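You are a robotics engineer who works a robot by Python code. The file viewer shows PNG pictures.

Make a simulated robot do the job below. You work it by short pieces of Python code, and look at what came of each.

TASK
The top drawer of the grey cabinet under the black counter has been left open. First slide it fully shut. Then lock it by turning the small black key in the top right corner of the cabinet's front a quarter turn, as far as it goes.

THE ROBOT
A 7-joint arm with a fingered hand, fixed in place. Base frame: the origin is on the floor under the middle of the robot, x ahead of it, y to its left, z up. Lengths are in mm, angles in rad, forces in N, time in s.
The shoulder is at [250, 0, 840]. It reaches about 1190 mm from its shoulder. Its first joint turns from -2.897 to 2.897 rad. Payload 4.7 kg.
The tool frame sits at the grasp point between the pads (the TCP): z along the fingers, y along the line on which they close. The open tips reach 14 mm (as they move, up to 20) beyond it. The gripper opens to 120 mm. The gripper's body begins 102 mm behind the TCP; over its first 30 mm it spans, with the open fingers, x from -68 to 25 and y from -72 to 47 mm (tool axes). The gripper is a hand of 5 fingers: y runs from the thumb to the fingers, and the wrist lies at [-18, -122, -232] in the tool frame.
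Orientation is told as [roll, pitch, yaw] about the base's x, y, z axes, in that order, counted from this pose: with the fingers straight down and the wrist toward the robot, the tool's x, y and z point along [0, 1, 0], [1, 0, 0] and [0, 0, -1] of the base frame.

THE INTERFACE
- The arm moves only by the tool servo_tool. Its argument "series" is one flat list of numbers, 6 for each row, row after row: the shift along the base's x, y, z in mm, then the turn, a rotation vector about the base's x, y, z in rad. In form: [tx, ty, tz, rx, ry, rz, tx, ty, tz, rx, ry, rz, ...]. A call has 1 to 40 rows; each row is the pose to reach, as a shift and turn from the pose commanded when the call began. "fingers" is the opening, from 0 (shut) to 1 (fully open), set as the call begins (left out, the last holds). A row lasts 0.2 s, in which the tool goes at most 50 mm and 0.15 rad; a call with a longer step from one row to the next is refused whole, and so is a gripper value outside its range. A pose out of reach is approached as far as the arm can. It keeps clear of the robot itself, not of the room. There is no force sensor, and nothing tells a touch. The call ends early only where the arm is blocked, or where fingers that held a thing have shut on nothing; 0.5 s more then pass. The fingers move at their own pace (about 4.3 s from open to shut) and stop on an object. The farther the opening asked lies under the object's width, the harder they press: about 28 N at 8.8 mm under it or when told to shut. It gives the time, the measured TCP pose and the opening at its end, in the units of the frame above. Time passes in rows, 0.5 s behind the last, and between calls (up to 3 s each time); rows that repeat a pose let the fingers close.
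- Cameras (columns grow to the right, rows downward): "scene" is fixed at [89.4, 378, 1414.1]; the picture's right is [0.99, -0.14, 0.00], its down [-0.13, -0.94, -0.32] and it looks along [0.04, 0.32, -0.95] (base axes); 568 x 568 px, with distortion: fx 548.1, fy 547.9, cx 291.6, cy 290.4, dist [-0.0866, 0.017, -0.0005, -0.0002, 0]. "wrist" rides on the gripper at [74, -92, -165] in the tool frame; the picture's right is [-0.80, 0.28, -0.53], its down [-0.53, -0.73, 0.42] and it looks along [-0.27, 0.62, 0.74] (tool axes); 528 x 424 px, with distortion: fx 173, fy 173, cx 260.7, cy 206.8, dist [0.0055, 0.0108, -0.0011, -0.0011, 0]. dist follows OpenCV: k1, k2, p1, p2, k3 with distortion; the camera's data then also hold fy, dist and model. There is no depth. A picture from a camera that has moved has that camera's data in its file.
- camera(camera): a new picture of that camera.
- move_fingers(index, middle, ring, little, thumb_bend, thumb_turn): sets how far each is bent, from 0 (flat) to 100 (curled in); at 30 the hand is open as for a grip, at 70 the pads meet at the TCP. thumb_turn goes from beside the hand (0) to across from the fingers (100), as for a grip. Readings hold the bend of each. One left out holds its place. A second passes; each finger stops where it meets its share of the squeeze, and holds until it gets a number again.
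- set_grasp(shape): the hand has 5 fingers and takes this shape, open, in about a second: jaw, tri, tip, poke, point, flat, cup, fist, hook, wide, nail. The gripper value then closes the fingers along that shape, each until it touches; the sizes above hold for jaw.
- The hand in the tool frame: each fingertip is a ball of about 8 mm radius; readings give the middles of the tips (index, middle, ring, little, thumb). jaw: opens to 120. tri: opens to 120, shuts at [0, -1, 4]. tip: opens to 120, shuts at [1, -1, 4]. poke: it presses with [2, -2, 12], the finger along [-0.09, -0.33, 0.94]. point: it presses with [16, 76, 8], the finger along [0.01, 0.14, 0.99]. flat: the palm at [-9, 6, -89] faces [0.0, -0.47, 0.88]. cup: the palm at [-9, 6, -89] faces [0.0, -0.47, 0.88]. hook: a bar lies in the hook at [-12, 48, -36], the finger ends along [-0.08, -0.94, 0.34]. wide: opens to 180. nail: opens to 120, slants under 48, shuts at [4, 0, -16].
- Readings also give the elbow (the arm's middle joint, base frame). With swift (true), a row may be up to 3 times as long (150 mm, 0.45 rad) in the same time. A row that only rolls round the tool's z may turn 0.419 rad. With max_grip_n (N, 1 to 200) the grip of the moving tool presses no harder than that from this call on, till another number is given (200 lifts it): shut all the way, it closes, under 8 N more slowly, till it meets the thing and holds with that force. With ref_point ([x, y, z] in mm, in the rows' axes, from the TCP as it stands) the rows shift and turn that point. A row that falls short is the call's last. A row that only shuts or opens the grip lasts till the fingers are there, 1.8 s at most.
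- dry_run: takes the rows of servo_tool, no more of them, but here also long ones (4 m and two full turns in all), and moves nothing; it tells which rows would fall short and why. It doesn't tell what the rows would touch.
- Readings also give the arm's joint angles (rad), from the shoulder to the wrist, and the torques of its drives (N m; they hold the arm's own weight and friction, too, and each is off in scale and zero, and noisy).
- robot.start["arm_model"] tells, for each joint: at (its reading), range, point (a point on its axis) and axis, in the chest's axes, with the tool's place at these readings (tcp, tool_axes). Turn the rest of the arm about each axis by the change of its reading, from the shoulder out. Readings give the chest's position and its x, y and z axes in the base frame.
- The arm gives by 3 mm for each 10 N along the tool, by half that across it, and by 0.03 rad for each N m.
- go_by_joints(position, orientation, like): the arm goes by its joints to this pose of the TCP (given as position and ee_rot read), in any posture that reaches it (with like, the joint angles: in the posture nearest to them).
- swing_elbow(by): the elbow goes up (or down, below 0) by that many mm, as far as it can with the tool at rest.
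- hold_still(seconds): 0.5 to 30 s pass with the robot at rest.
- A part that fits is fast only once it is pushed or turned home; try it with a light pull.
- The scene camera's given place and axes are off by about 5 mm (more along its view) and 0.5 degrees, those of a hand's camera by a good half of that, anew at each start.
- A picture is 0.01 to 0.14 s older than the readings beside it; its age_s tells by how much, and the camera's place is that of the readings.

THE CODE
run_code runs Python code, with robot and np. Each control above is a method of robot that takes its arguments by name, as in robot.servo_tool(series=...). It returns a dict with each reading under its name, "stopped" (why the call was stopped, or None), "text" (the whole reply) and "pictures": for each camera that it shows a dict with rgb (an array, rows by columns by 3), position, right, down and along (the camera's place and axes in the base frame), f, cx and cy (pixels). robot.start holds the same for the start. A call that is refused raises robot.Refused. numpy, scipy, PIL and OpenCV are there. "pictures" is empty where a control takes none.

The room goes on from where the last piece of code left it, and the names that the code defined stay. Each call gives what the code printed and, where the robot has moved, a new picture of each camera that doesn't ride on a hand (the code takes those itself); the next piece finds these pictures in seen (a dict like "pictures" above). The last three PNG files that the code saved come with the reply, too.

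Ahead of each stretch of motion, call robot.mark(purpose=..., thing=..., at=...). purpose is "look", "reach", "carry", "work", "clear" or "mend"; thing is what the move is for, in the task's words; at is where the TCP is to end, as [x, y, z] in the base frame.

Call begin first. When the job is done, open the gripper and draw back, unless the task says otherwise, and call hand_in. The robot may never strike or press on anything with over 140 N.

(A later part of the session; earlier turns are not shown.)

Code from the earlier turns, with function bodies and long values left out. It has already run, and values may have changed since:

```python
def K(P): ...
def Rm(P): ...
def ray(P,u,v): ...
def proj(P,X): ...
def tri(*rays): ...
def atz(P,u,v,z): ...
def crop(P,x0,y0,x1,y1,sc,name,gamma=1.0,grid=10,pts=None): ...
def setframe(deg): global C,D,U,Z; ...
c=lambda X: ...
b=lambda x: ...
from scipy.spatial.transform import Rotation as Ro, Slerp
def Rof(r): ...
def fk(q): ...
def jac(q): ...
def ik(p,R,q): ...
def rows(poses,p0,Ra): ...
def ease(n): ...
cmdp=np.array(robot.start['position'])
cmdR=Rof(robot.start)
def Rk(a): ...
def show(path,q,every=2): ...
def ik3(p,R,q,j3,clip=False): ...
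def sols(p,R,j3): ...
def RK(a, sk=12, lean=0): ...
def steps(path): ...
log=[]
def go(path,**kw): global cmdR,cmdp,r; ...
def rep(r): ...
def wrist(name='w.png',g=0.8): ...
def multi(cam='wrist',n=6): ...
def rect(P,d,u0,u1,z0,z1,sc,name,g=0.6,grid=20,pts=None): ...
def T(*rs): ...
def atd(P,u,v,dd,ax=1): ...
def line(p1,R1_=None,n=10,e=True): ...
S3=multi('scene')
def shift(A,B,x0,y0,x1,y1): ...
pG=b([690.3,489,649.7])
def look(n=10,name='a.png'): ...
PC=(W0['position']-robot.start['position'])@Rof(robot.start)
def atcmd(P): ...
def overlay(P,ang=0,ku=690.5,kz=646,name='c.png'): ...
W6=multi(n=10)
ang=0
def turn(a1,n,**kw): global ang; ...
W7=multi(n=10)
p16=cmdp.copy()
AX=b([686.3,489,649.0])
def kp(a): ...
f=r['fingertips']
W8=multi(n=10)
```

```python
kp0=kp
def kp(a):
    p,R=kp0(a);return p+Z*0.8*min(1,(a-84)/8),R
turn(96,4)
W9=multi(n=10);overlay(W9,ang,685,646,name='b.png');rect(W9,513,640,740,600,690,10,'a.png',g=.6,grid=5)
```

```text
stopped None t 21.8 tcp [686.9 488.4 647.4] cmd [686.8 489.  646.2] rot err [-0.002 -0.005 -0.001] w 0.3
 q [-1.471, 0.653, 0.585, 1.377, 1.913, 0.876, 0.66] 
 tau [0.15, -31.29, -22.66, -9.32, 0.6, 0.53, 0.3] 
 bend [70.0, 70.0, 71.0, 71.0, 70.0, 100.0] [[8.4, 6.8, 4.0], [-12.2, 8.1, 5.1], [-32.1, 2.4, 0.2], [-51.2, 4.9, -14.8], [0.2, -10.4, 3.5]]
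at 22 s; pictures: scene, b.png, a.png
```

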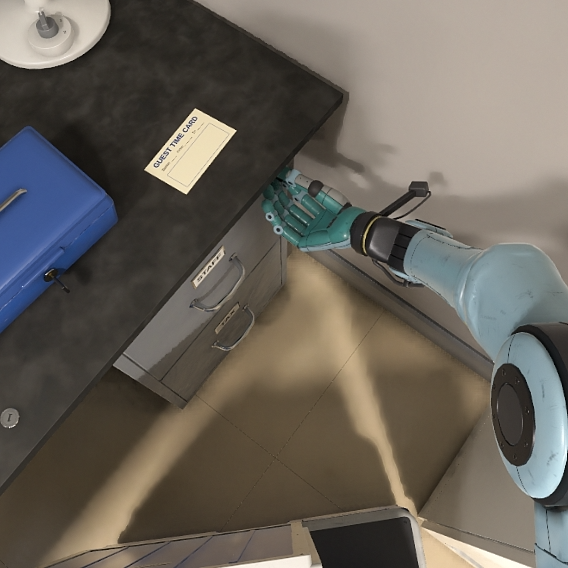

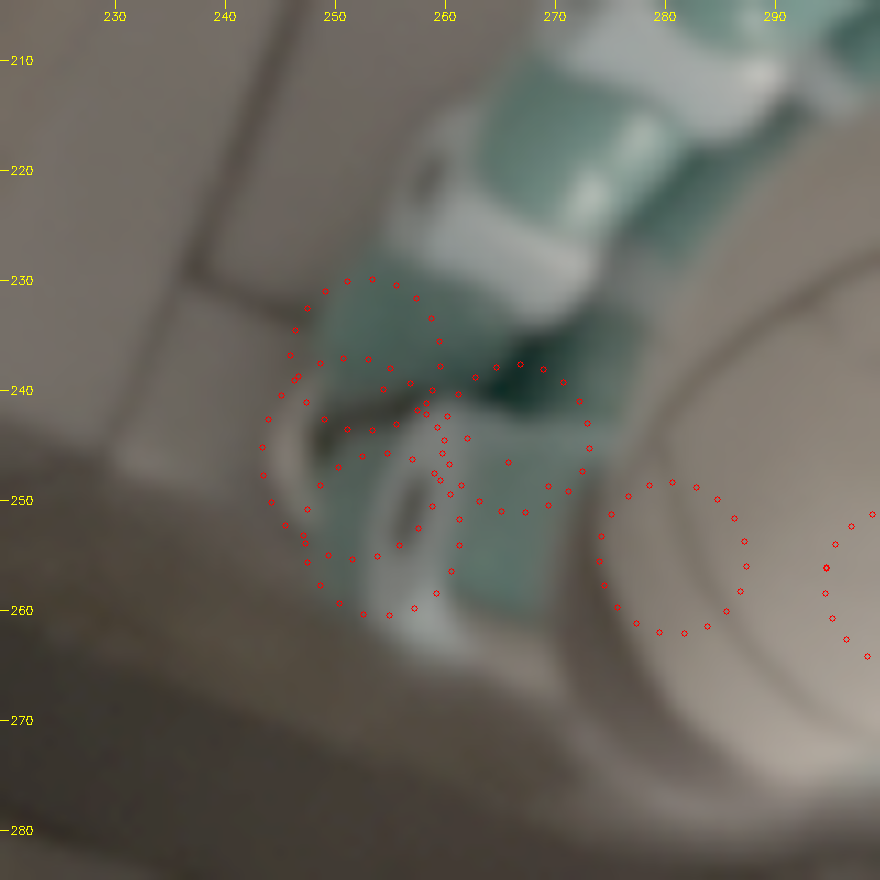

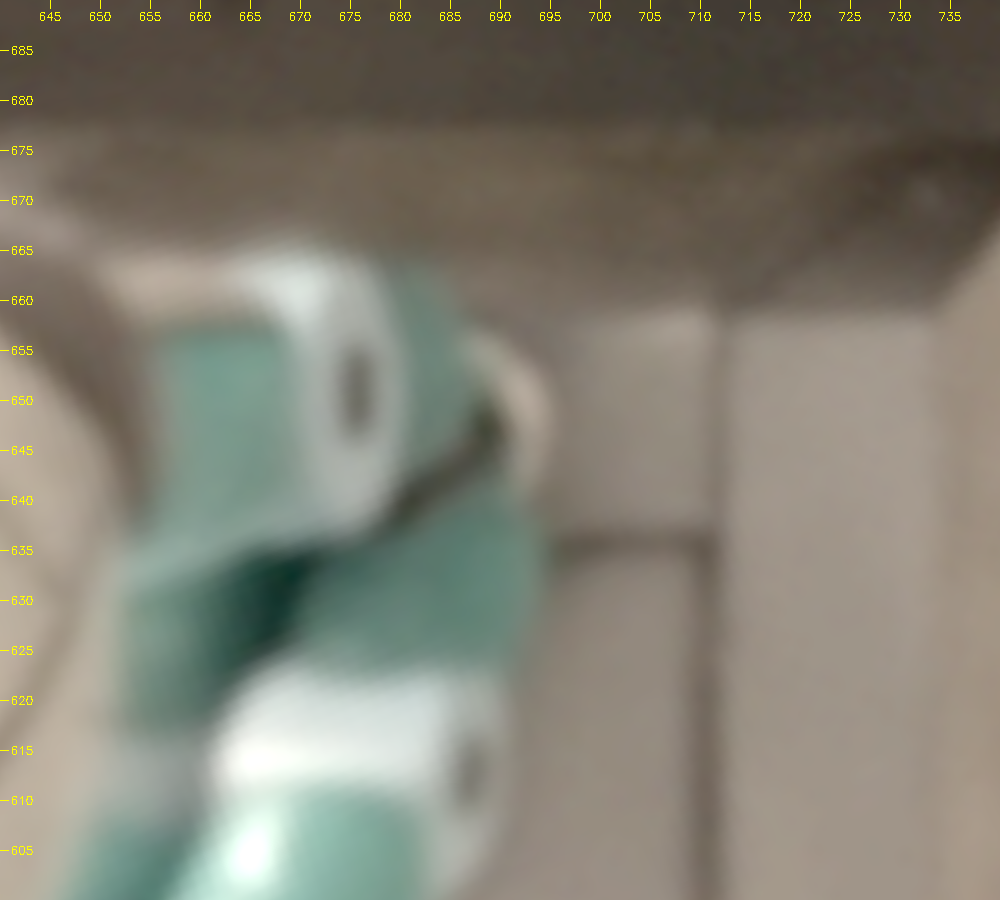

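```python
turn(100,2)
W10=multi(n=10);rect(W10,513,640,740,600,690,10,'a.png',g=.6,grid=5)
# rough wrench estimate: gravity model fitted on the free poses
def feats(q):
    p,R,pts,axs=fk(q);cols=[]
    for X,n in ((pts[2],2),(pts[3],3),(pts[5],4),(pts[6],6),(p+R@[0,0,-90],7)):
        t=np.cross(axs,(X-pts)/1000)@Z;t[n:]=0;cols.append(t)
    return np.hstack([np.array(cols).T,np.eye(7)])
free=[robot.start,log[0],log[1],log[3],log[4]];w=np.array([1,1,1,1,4,4,10.])
A=np.vstack([feats(l['joint angles'])*w[:,None] for l in free]);y=np.hstack([np.array(l['joint torques'])*w for l in free])
th=np.linalg.lstsq(A,y,rcond=None)[0];print(np.std(A@th-y))
for l in log[2:]:
    dt=np.array(l['joint torques'])-feats(l['joint angles'])@th;J=jac(l['joint angles']);B=np.c_[J[:3].T@C/1000,J[3:].T@D]
    print(l['t'],np.linalg.lstsq(B*w[:,None],dt*w,rcond=None)[0])
```

```text
stopped None t 22.7 tcp [686.9 488.4 647.3] cmd [686.5 489.  646.1] rot err [-0.003 -0.003 -0.   ] w 0.3
 q [-1.466, 0.667, 0.565, 1.377, 1.873, 0.899, 0.752] 
 tau [-0.52, -32.02, -23.1, -9.54, 0.81, 0.37, 0.37] 
 bend [71.0, 70.0, 71.0, 71.0, 70.0, 100.0] [[7.6, 6.3, 3.3], [-12.2, 8.1, 5.1], [-32.1, 2.4, 0.2], [-51.2, 4.9, -14.8], [0.1, -10.2, 4.3]]
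0.3700849305041156
9.9 [-0.184  4.39   0.735 -0.067]
12.8 [ 0.011 -0.193 -0.171 -0.069]
14.4 [ 0.556  0.871 -0.355 -0.09 ]
15.9 [ 4.104  0.969 -0.293 -0.01 ]
17.2 [5.142 0.399 0.471 0.044]
18.8 [ 2.683 -0.534 -1.186  0.012]
20.5 [-0.361 -1.015 -1.856  0.101]
21.8 [ 0.142 -1.771 -3.123  0.176]
22.7 [ 1.038  0.202 -3.572  0.202]
at 23 s; pictures: scene, a.png
```

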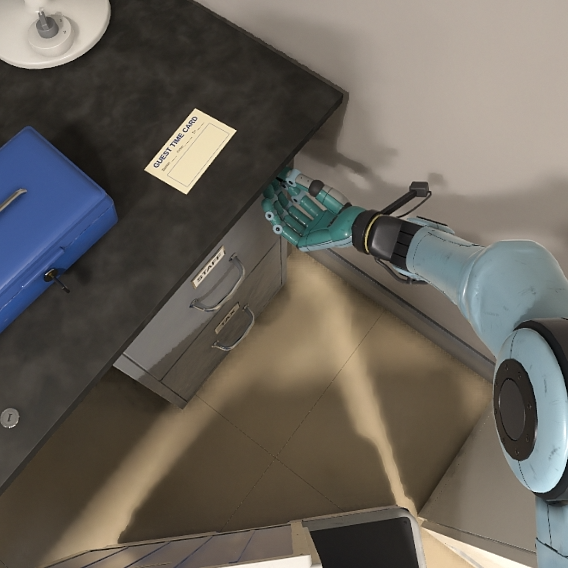

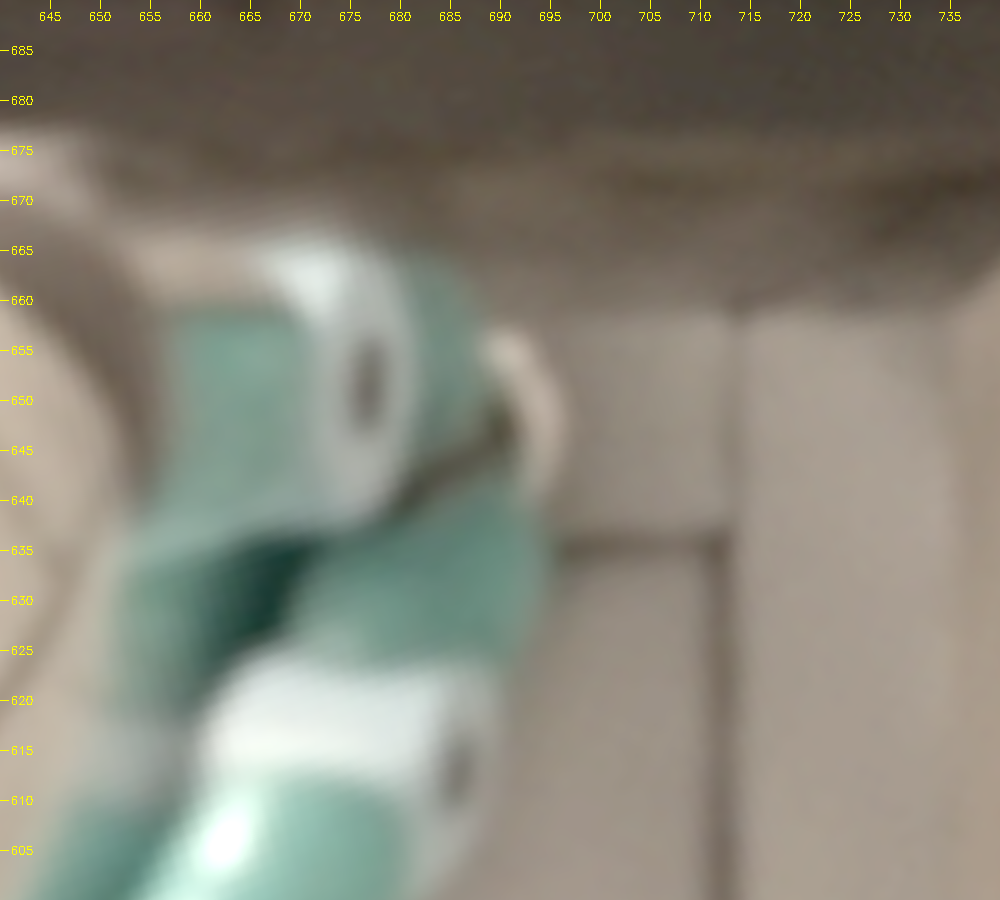

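```python
robot.mark(purpose='clear',thing='small black key',at=b([675,370,655]).tolist())
go([(cmdp,cmdR)],fingers=0.17)
W11=multi(n=16);rect(W11,513,640,740,600,690,10,'a.png',g=.6,grid=5);overlay(W11,90,685,647,name='b.png');print(c(W11['position']))
```

```text
stopped None t 24.1 tcp [686.7 489.4 645.8] cmd [686.5 489.  646.1] rot err [-0.003 -0.002 -0.   ] w 19.1
 q [-1.466, 0.668, 0.565, 1.375, 1.874, 0.899, 0.75] 
 tau [-0.69, -35.26, -25.12, -10.79, 0.87, 1.26, 0.15] 
 bend [63.0, 63.0, 64.0, 63.0, 63.0, 100.0] [[8.2, 17.8, 5.5], [-12.7, 19.0, 4.6], [-32.3, 18.9, -0.2], [-51.2, 20.8, -14.2], [-0.2, -19.6, 2.9]]
[769.501 307.453 686.9  ]
at 24 s; pictures: scene, a.png, b.png
```

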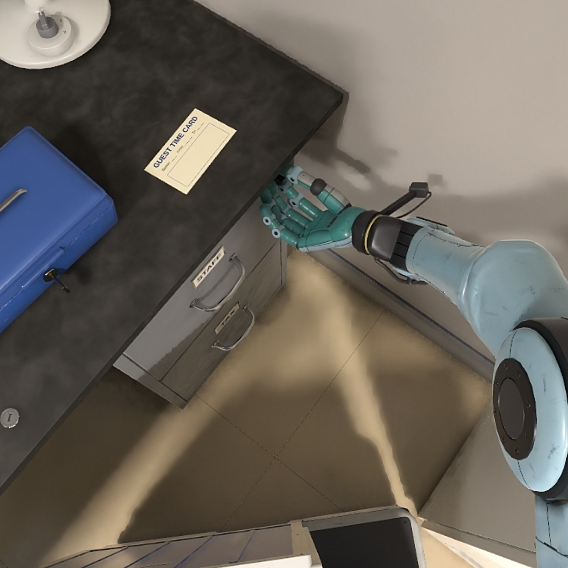

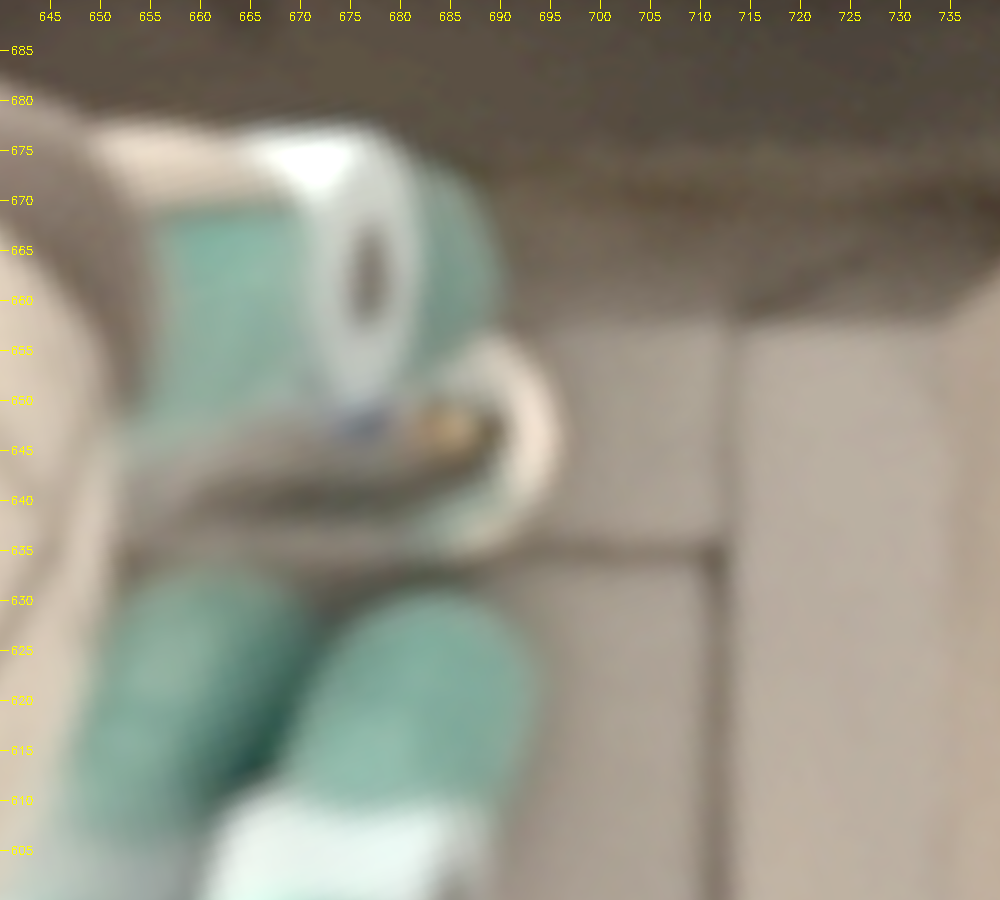

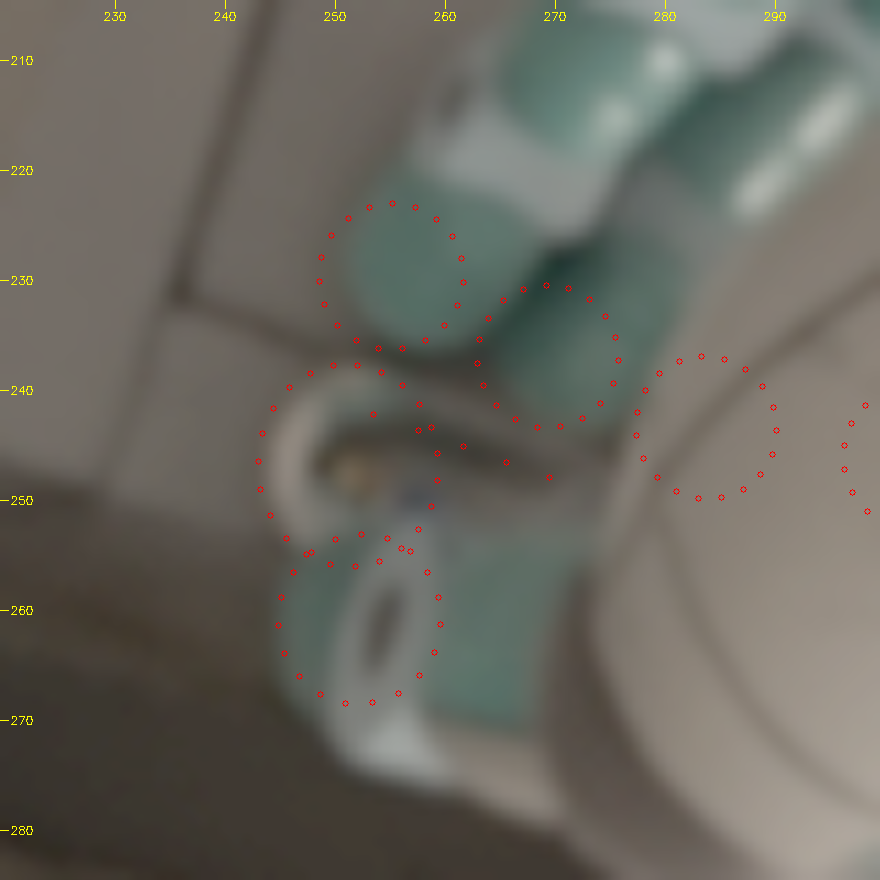

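```python
from scipy.ndimage import map_coordinates
def prof(P,u,zs):
    px=proj(P,[b([u,513,z]) for z in zs]);return map_coordinates(P['rgb'].astype(float).mean(2),[px[:,1],px[:,0]],order=3)
zs=np.arange(636.5,644,.05);us=np.arange(664,680,1.5)
zz=[zs[prof(W11,u,zs).argmin()] for u in us];print(np.round(zz,1));sl_=np.degrees(np.arctan(np.polyfit(us,zz,1)[0]));print('slope deg',sl_)
rect(W11,513,650,705,625,660,18,'a.png',g=1,grid=5)
```

```text
[639.5 639.4 639.5 639.8 640.  640.1 639.9 640.  640.3 640.2 640.2]
slope deg 3.3125146433378796
at 24 s; pictures: a.png
```

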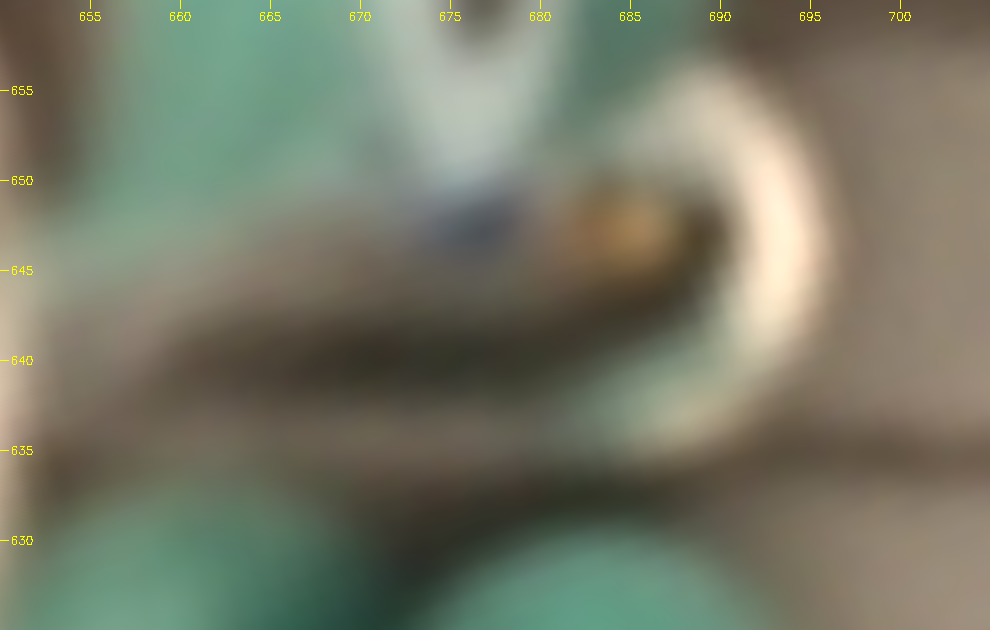

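```python
W11=multi(n=60)
zs=np.arange(635.5,640.5,.05);us=np.arange(661,681,1.0)
zz=[]
for u in us:
    g=-np.gradient(prof(W11,u,zs));g=np.clip(g-0.3*g.max(),0,None);zz.append((g*zs).sum()/g.sum())
print(np.round(zz,2),np.degrees(np.arctan(np.polyfit(us,zz,1)[0])))
zs=np.arange(631,639,.05);us=np.arange(697,709,1.);z2=[zs[prof(W11,u,zs).argmin()] for u in us];print(np.round(z2,1))
for l in log[-5:]:
    dt=np.array(l['joint torques'])-feats(l['joint angles'])@th;J=jac(l['joint angles']);B=np.c_[J[:3].T@C/1000,J[3:].T@D]
    print(l['t'],np.linalg.lstsq(B*w[:,None],dt*w,rcond=None)[0])
S11=multi('scene',20);crop(S11,250,150,330,230,11,'a.png',.6)
```

```text
[637.2  637.35 637.3  637.19 637.29 637.47 637.65 637.65 637.59 637.63
 637.65 637.58 637.62 637.75 637.77 637.8  637.77 637.66 637.88 638.28] 2.2067563742306815
[634.8 634.8 634.8 634.7 634.6 634.5 634.5 634.4 634.5 634.6 634.6 634.6]
18.8 [ 2.683 -0.534 -1.186  0.012]
20.5 [-0.361 -1.015 -1.856  0.101]
21.8 [ 0.142 -1.771 -3.123  0.176]
22.7 [ 1.038  0.202 -3.572  0.202]
24.1 [-0.181 -1.035  0.488  0.098]
at 24 s; pictures: a.png
```

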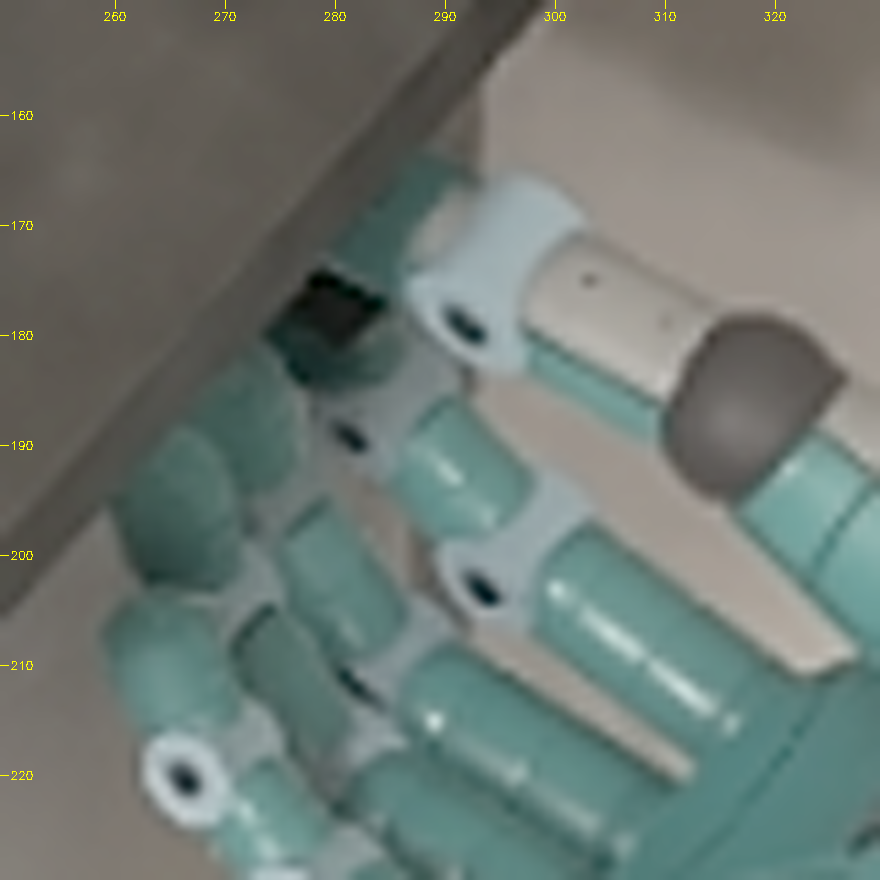

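```python
for n_,P in (('16',W7),('84',W8),('96',W9),('100',W10)): print(n_,shift(W8,P,255,215,263,226))
pE=b([665,365,655])
robot.mark(purpose='clear',thing='small black key',at=pE.tolist())
go(line(cmdp-D*50,n=4,e=False),fingers=0.25)
W12=multi(n=40);rect(W12,513,650,740,615,670,11,'a.png',g=.8,grid=5);print(c(W12['position']))
S12=multi('scene',10);crop(S12,250,150,330,230,11,'b.png',.6)
print('label shift',shift(S3,S12,188,243,228,290))
```

```text
16 (array([-0.087,  0.269]), 0.9420993424103429)
84 (array([0., 0.]), 0.999999978372131)
96 (array([-0.181,  0.031]), 0.8869376436498226)
100 (array([ 0.875, -1.152]), 0.7241597950264825)
stopped None t 25.4 tcp [686.9 438.2 646.3] cmd [686.5 439.  646.1] rot err [-0.003 -0.002 -0.   ] w 28.8
 q [-1.403, 0.611, 0.604, 1.449, 1.85, 0.942, 0.7] 
 tau [-0.34, -32.96, -24.22, -10.05, 0.79, 1.36, 0.08] 
 bend [60.0, 60.0, 60.0, 60.0, 60.0, 100.0] [[8.0, 22.8, 4.5], [-13.2, 23.8, 4.7], [-32.8, 24.2, 0.5], [-49.4, 26.5, -14.9], [-0.4, -24.5, 3.4]]
[769.127 257.316 688.9  ]
label shift (array([ 0.003, -0.024]), 0.9958799535047677)
at 25 s; pictures: scene, a.png, b.png
```

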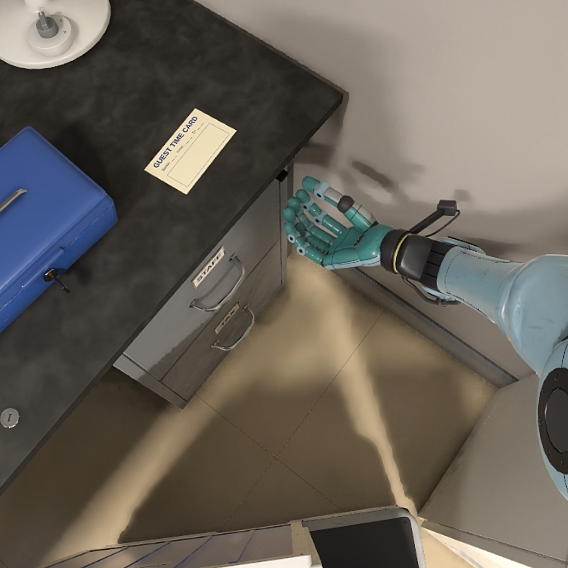

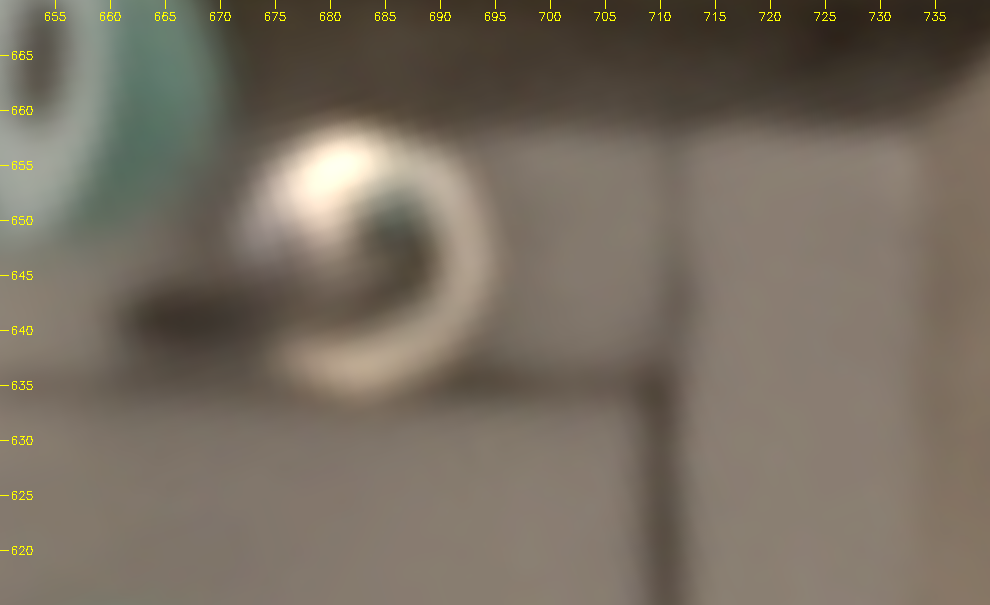

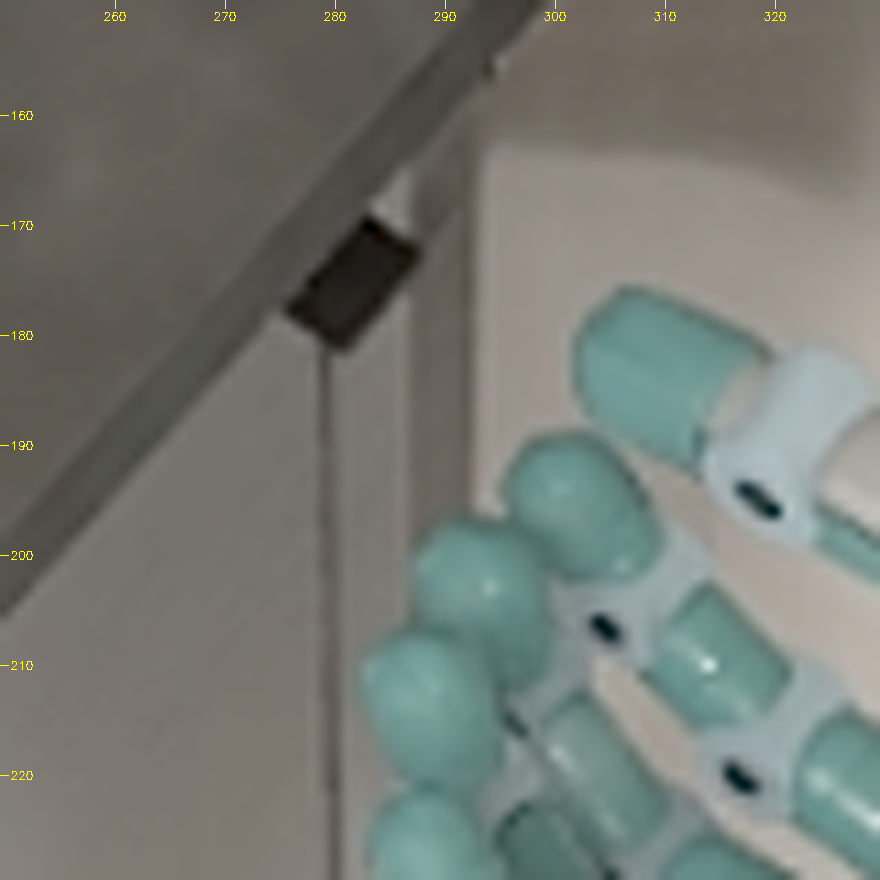

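```python
go(line(pE,RK(85,12),n=12),fingers=1.0,max_grip_n=200)
W13=multi(n=30);rect(W13,513,560,780,560,700,4.5,'a.png',g=.8,grid=20)
S13=multi('scene',10);print('label shift',shift(S3,S13,188,243,228,290),'key',shift(S12,S13,272,166,290,185))
```

```text
stopped None t 28.2 tcp [665.1 365.7 654.3] cmd [665. 365. 655.] rot err [ 0.002  0.002 -0.   ] w 117.9
 q [-1.335, 0.447, 0.745, 1.574, 1.974, 0.956, 0.286] 
 tau [-1.0, -29.71, -22.78, -8.63, 0.74, 1.45, 0.07] 
 bend [30.0, 30.0, 30.0, 30.0, 25.0, 97.0] [[6.5, 68.1, 3.5], [-12.8, 68.8, 4.4], [-33.1, 69.1, 0.0], [-51.3, 67.6, -21.5], [0.2, -69.0, 1.7]]
label shift (array([ 0.006, -0.012]), 0.9971394502220222) key (array([-0.008, -0.018]), 0.9954016612395302)
at 28 s; pictures: scene, a.png
```

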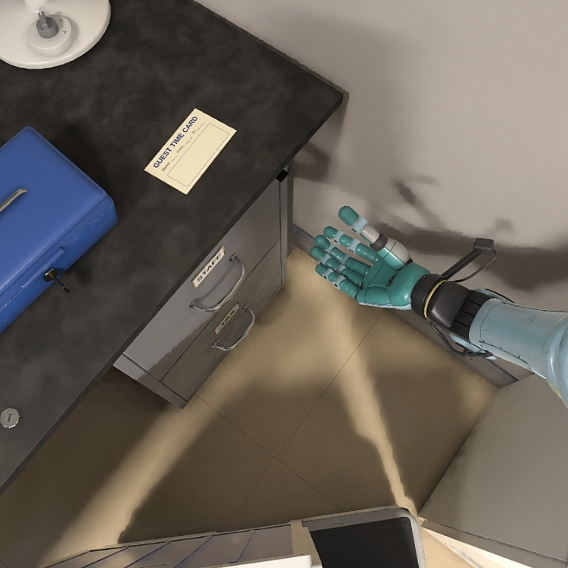

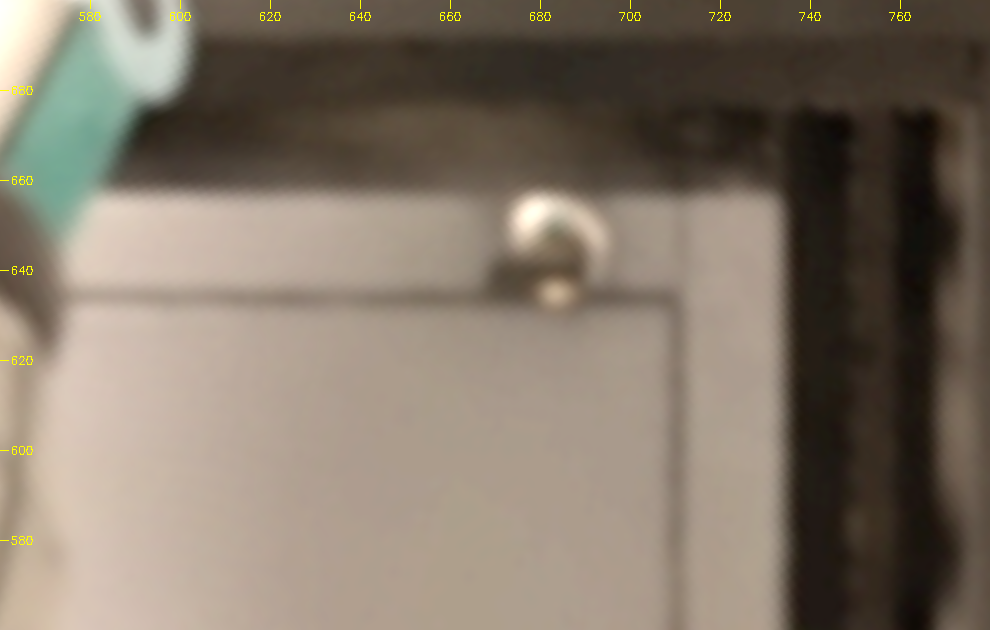

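Request:
hand_in()

```text
Handed in.
```

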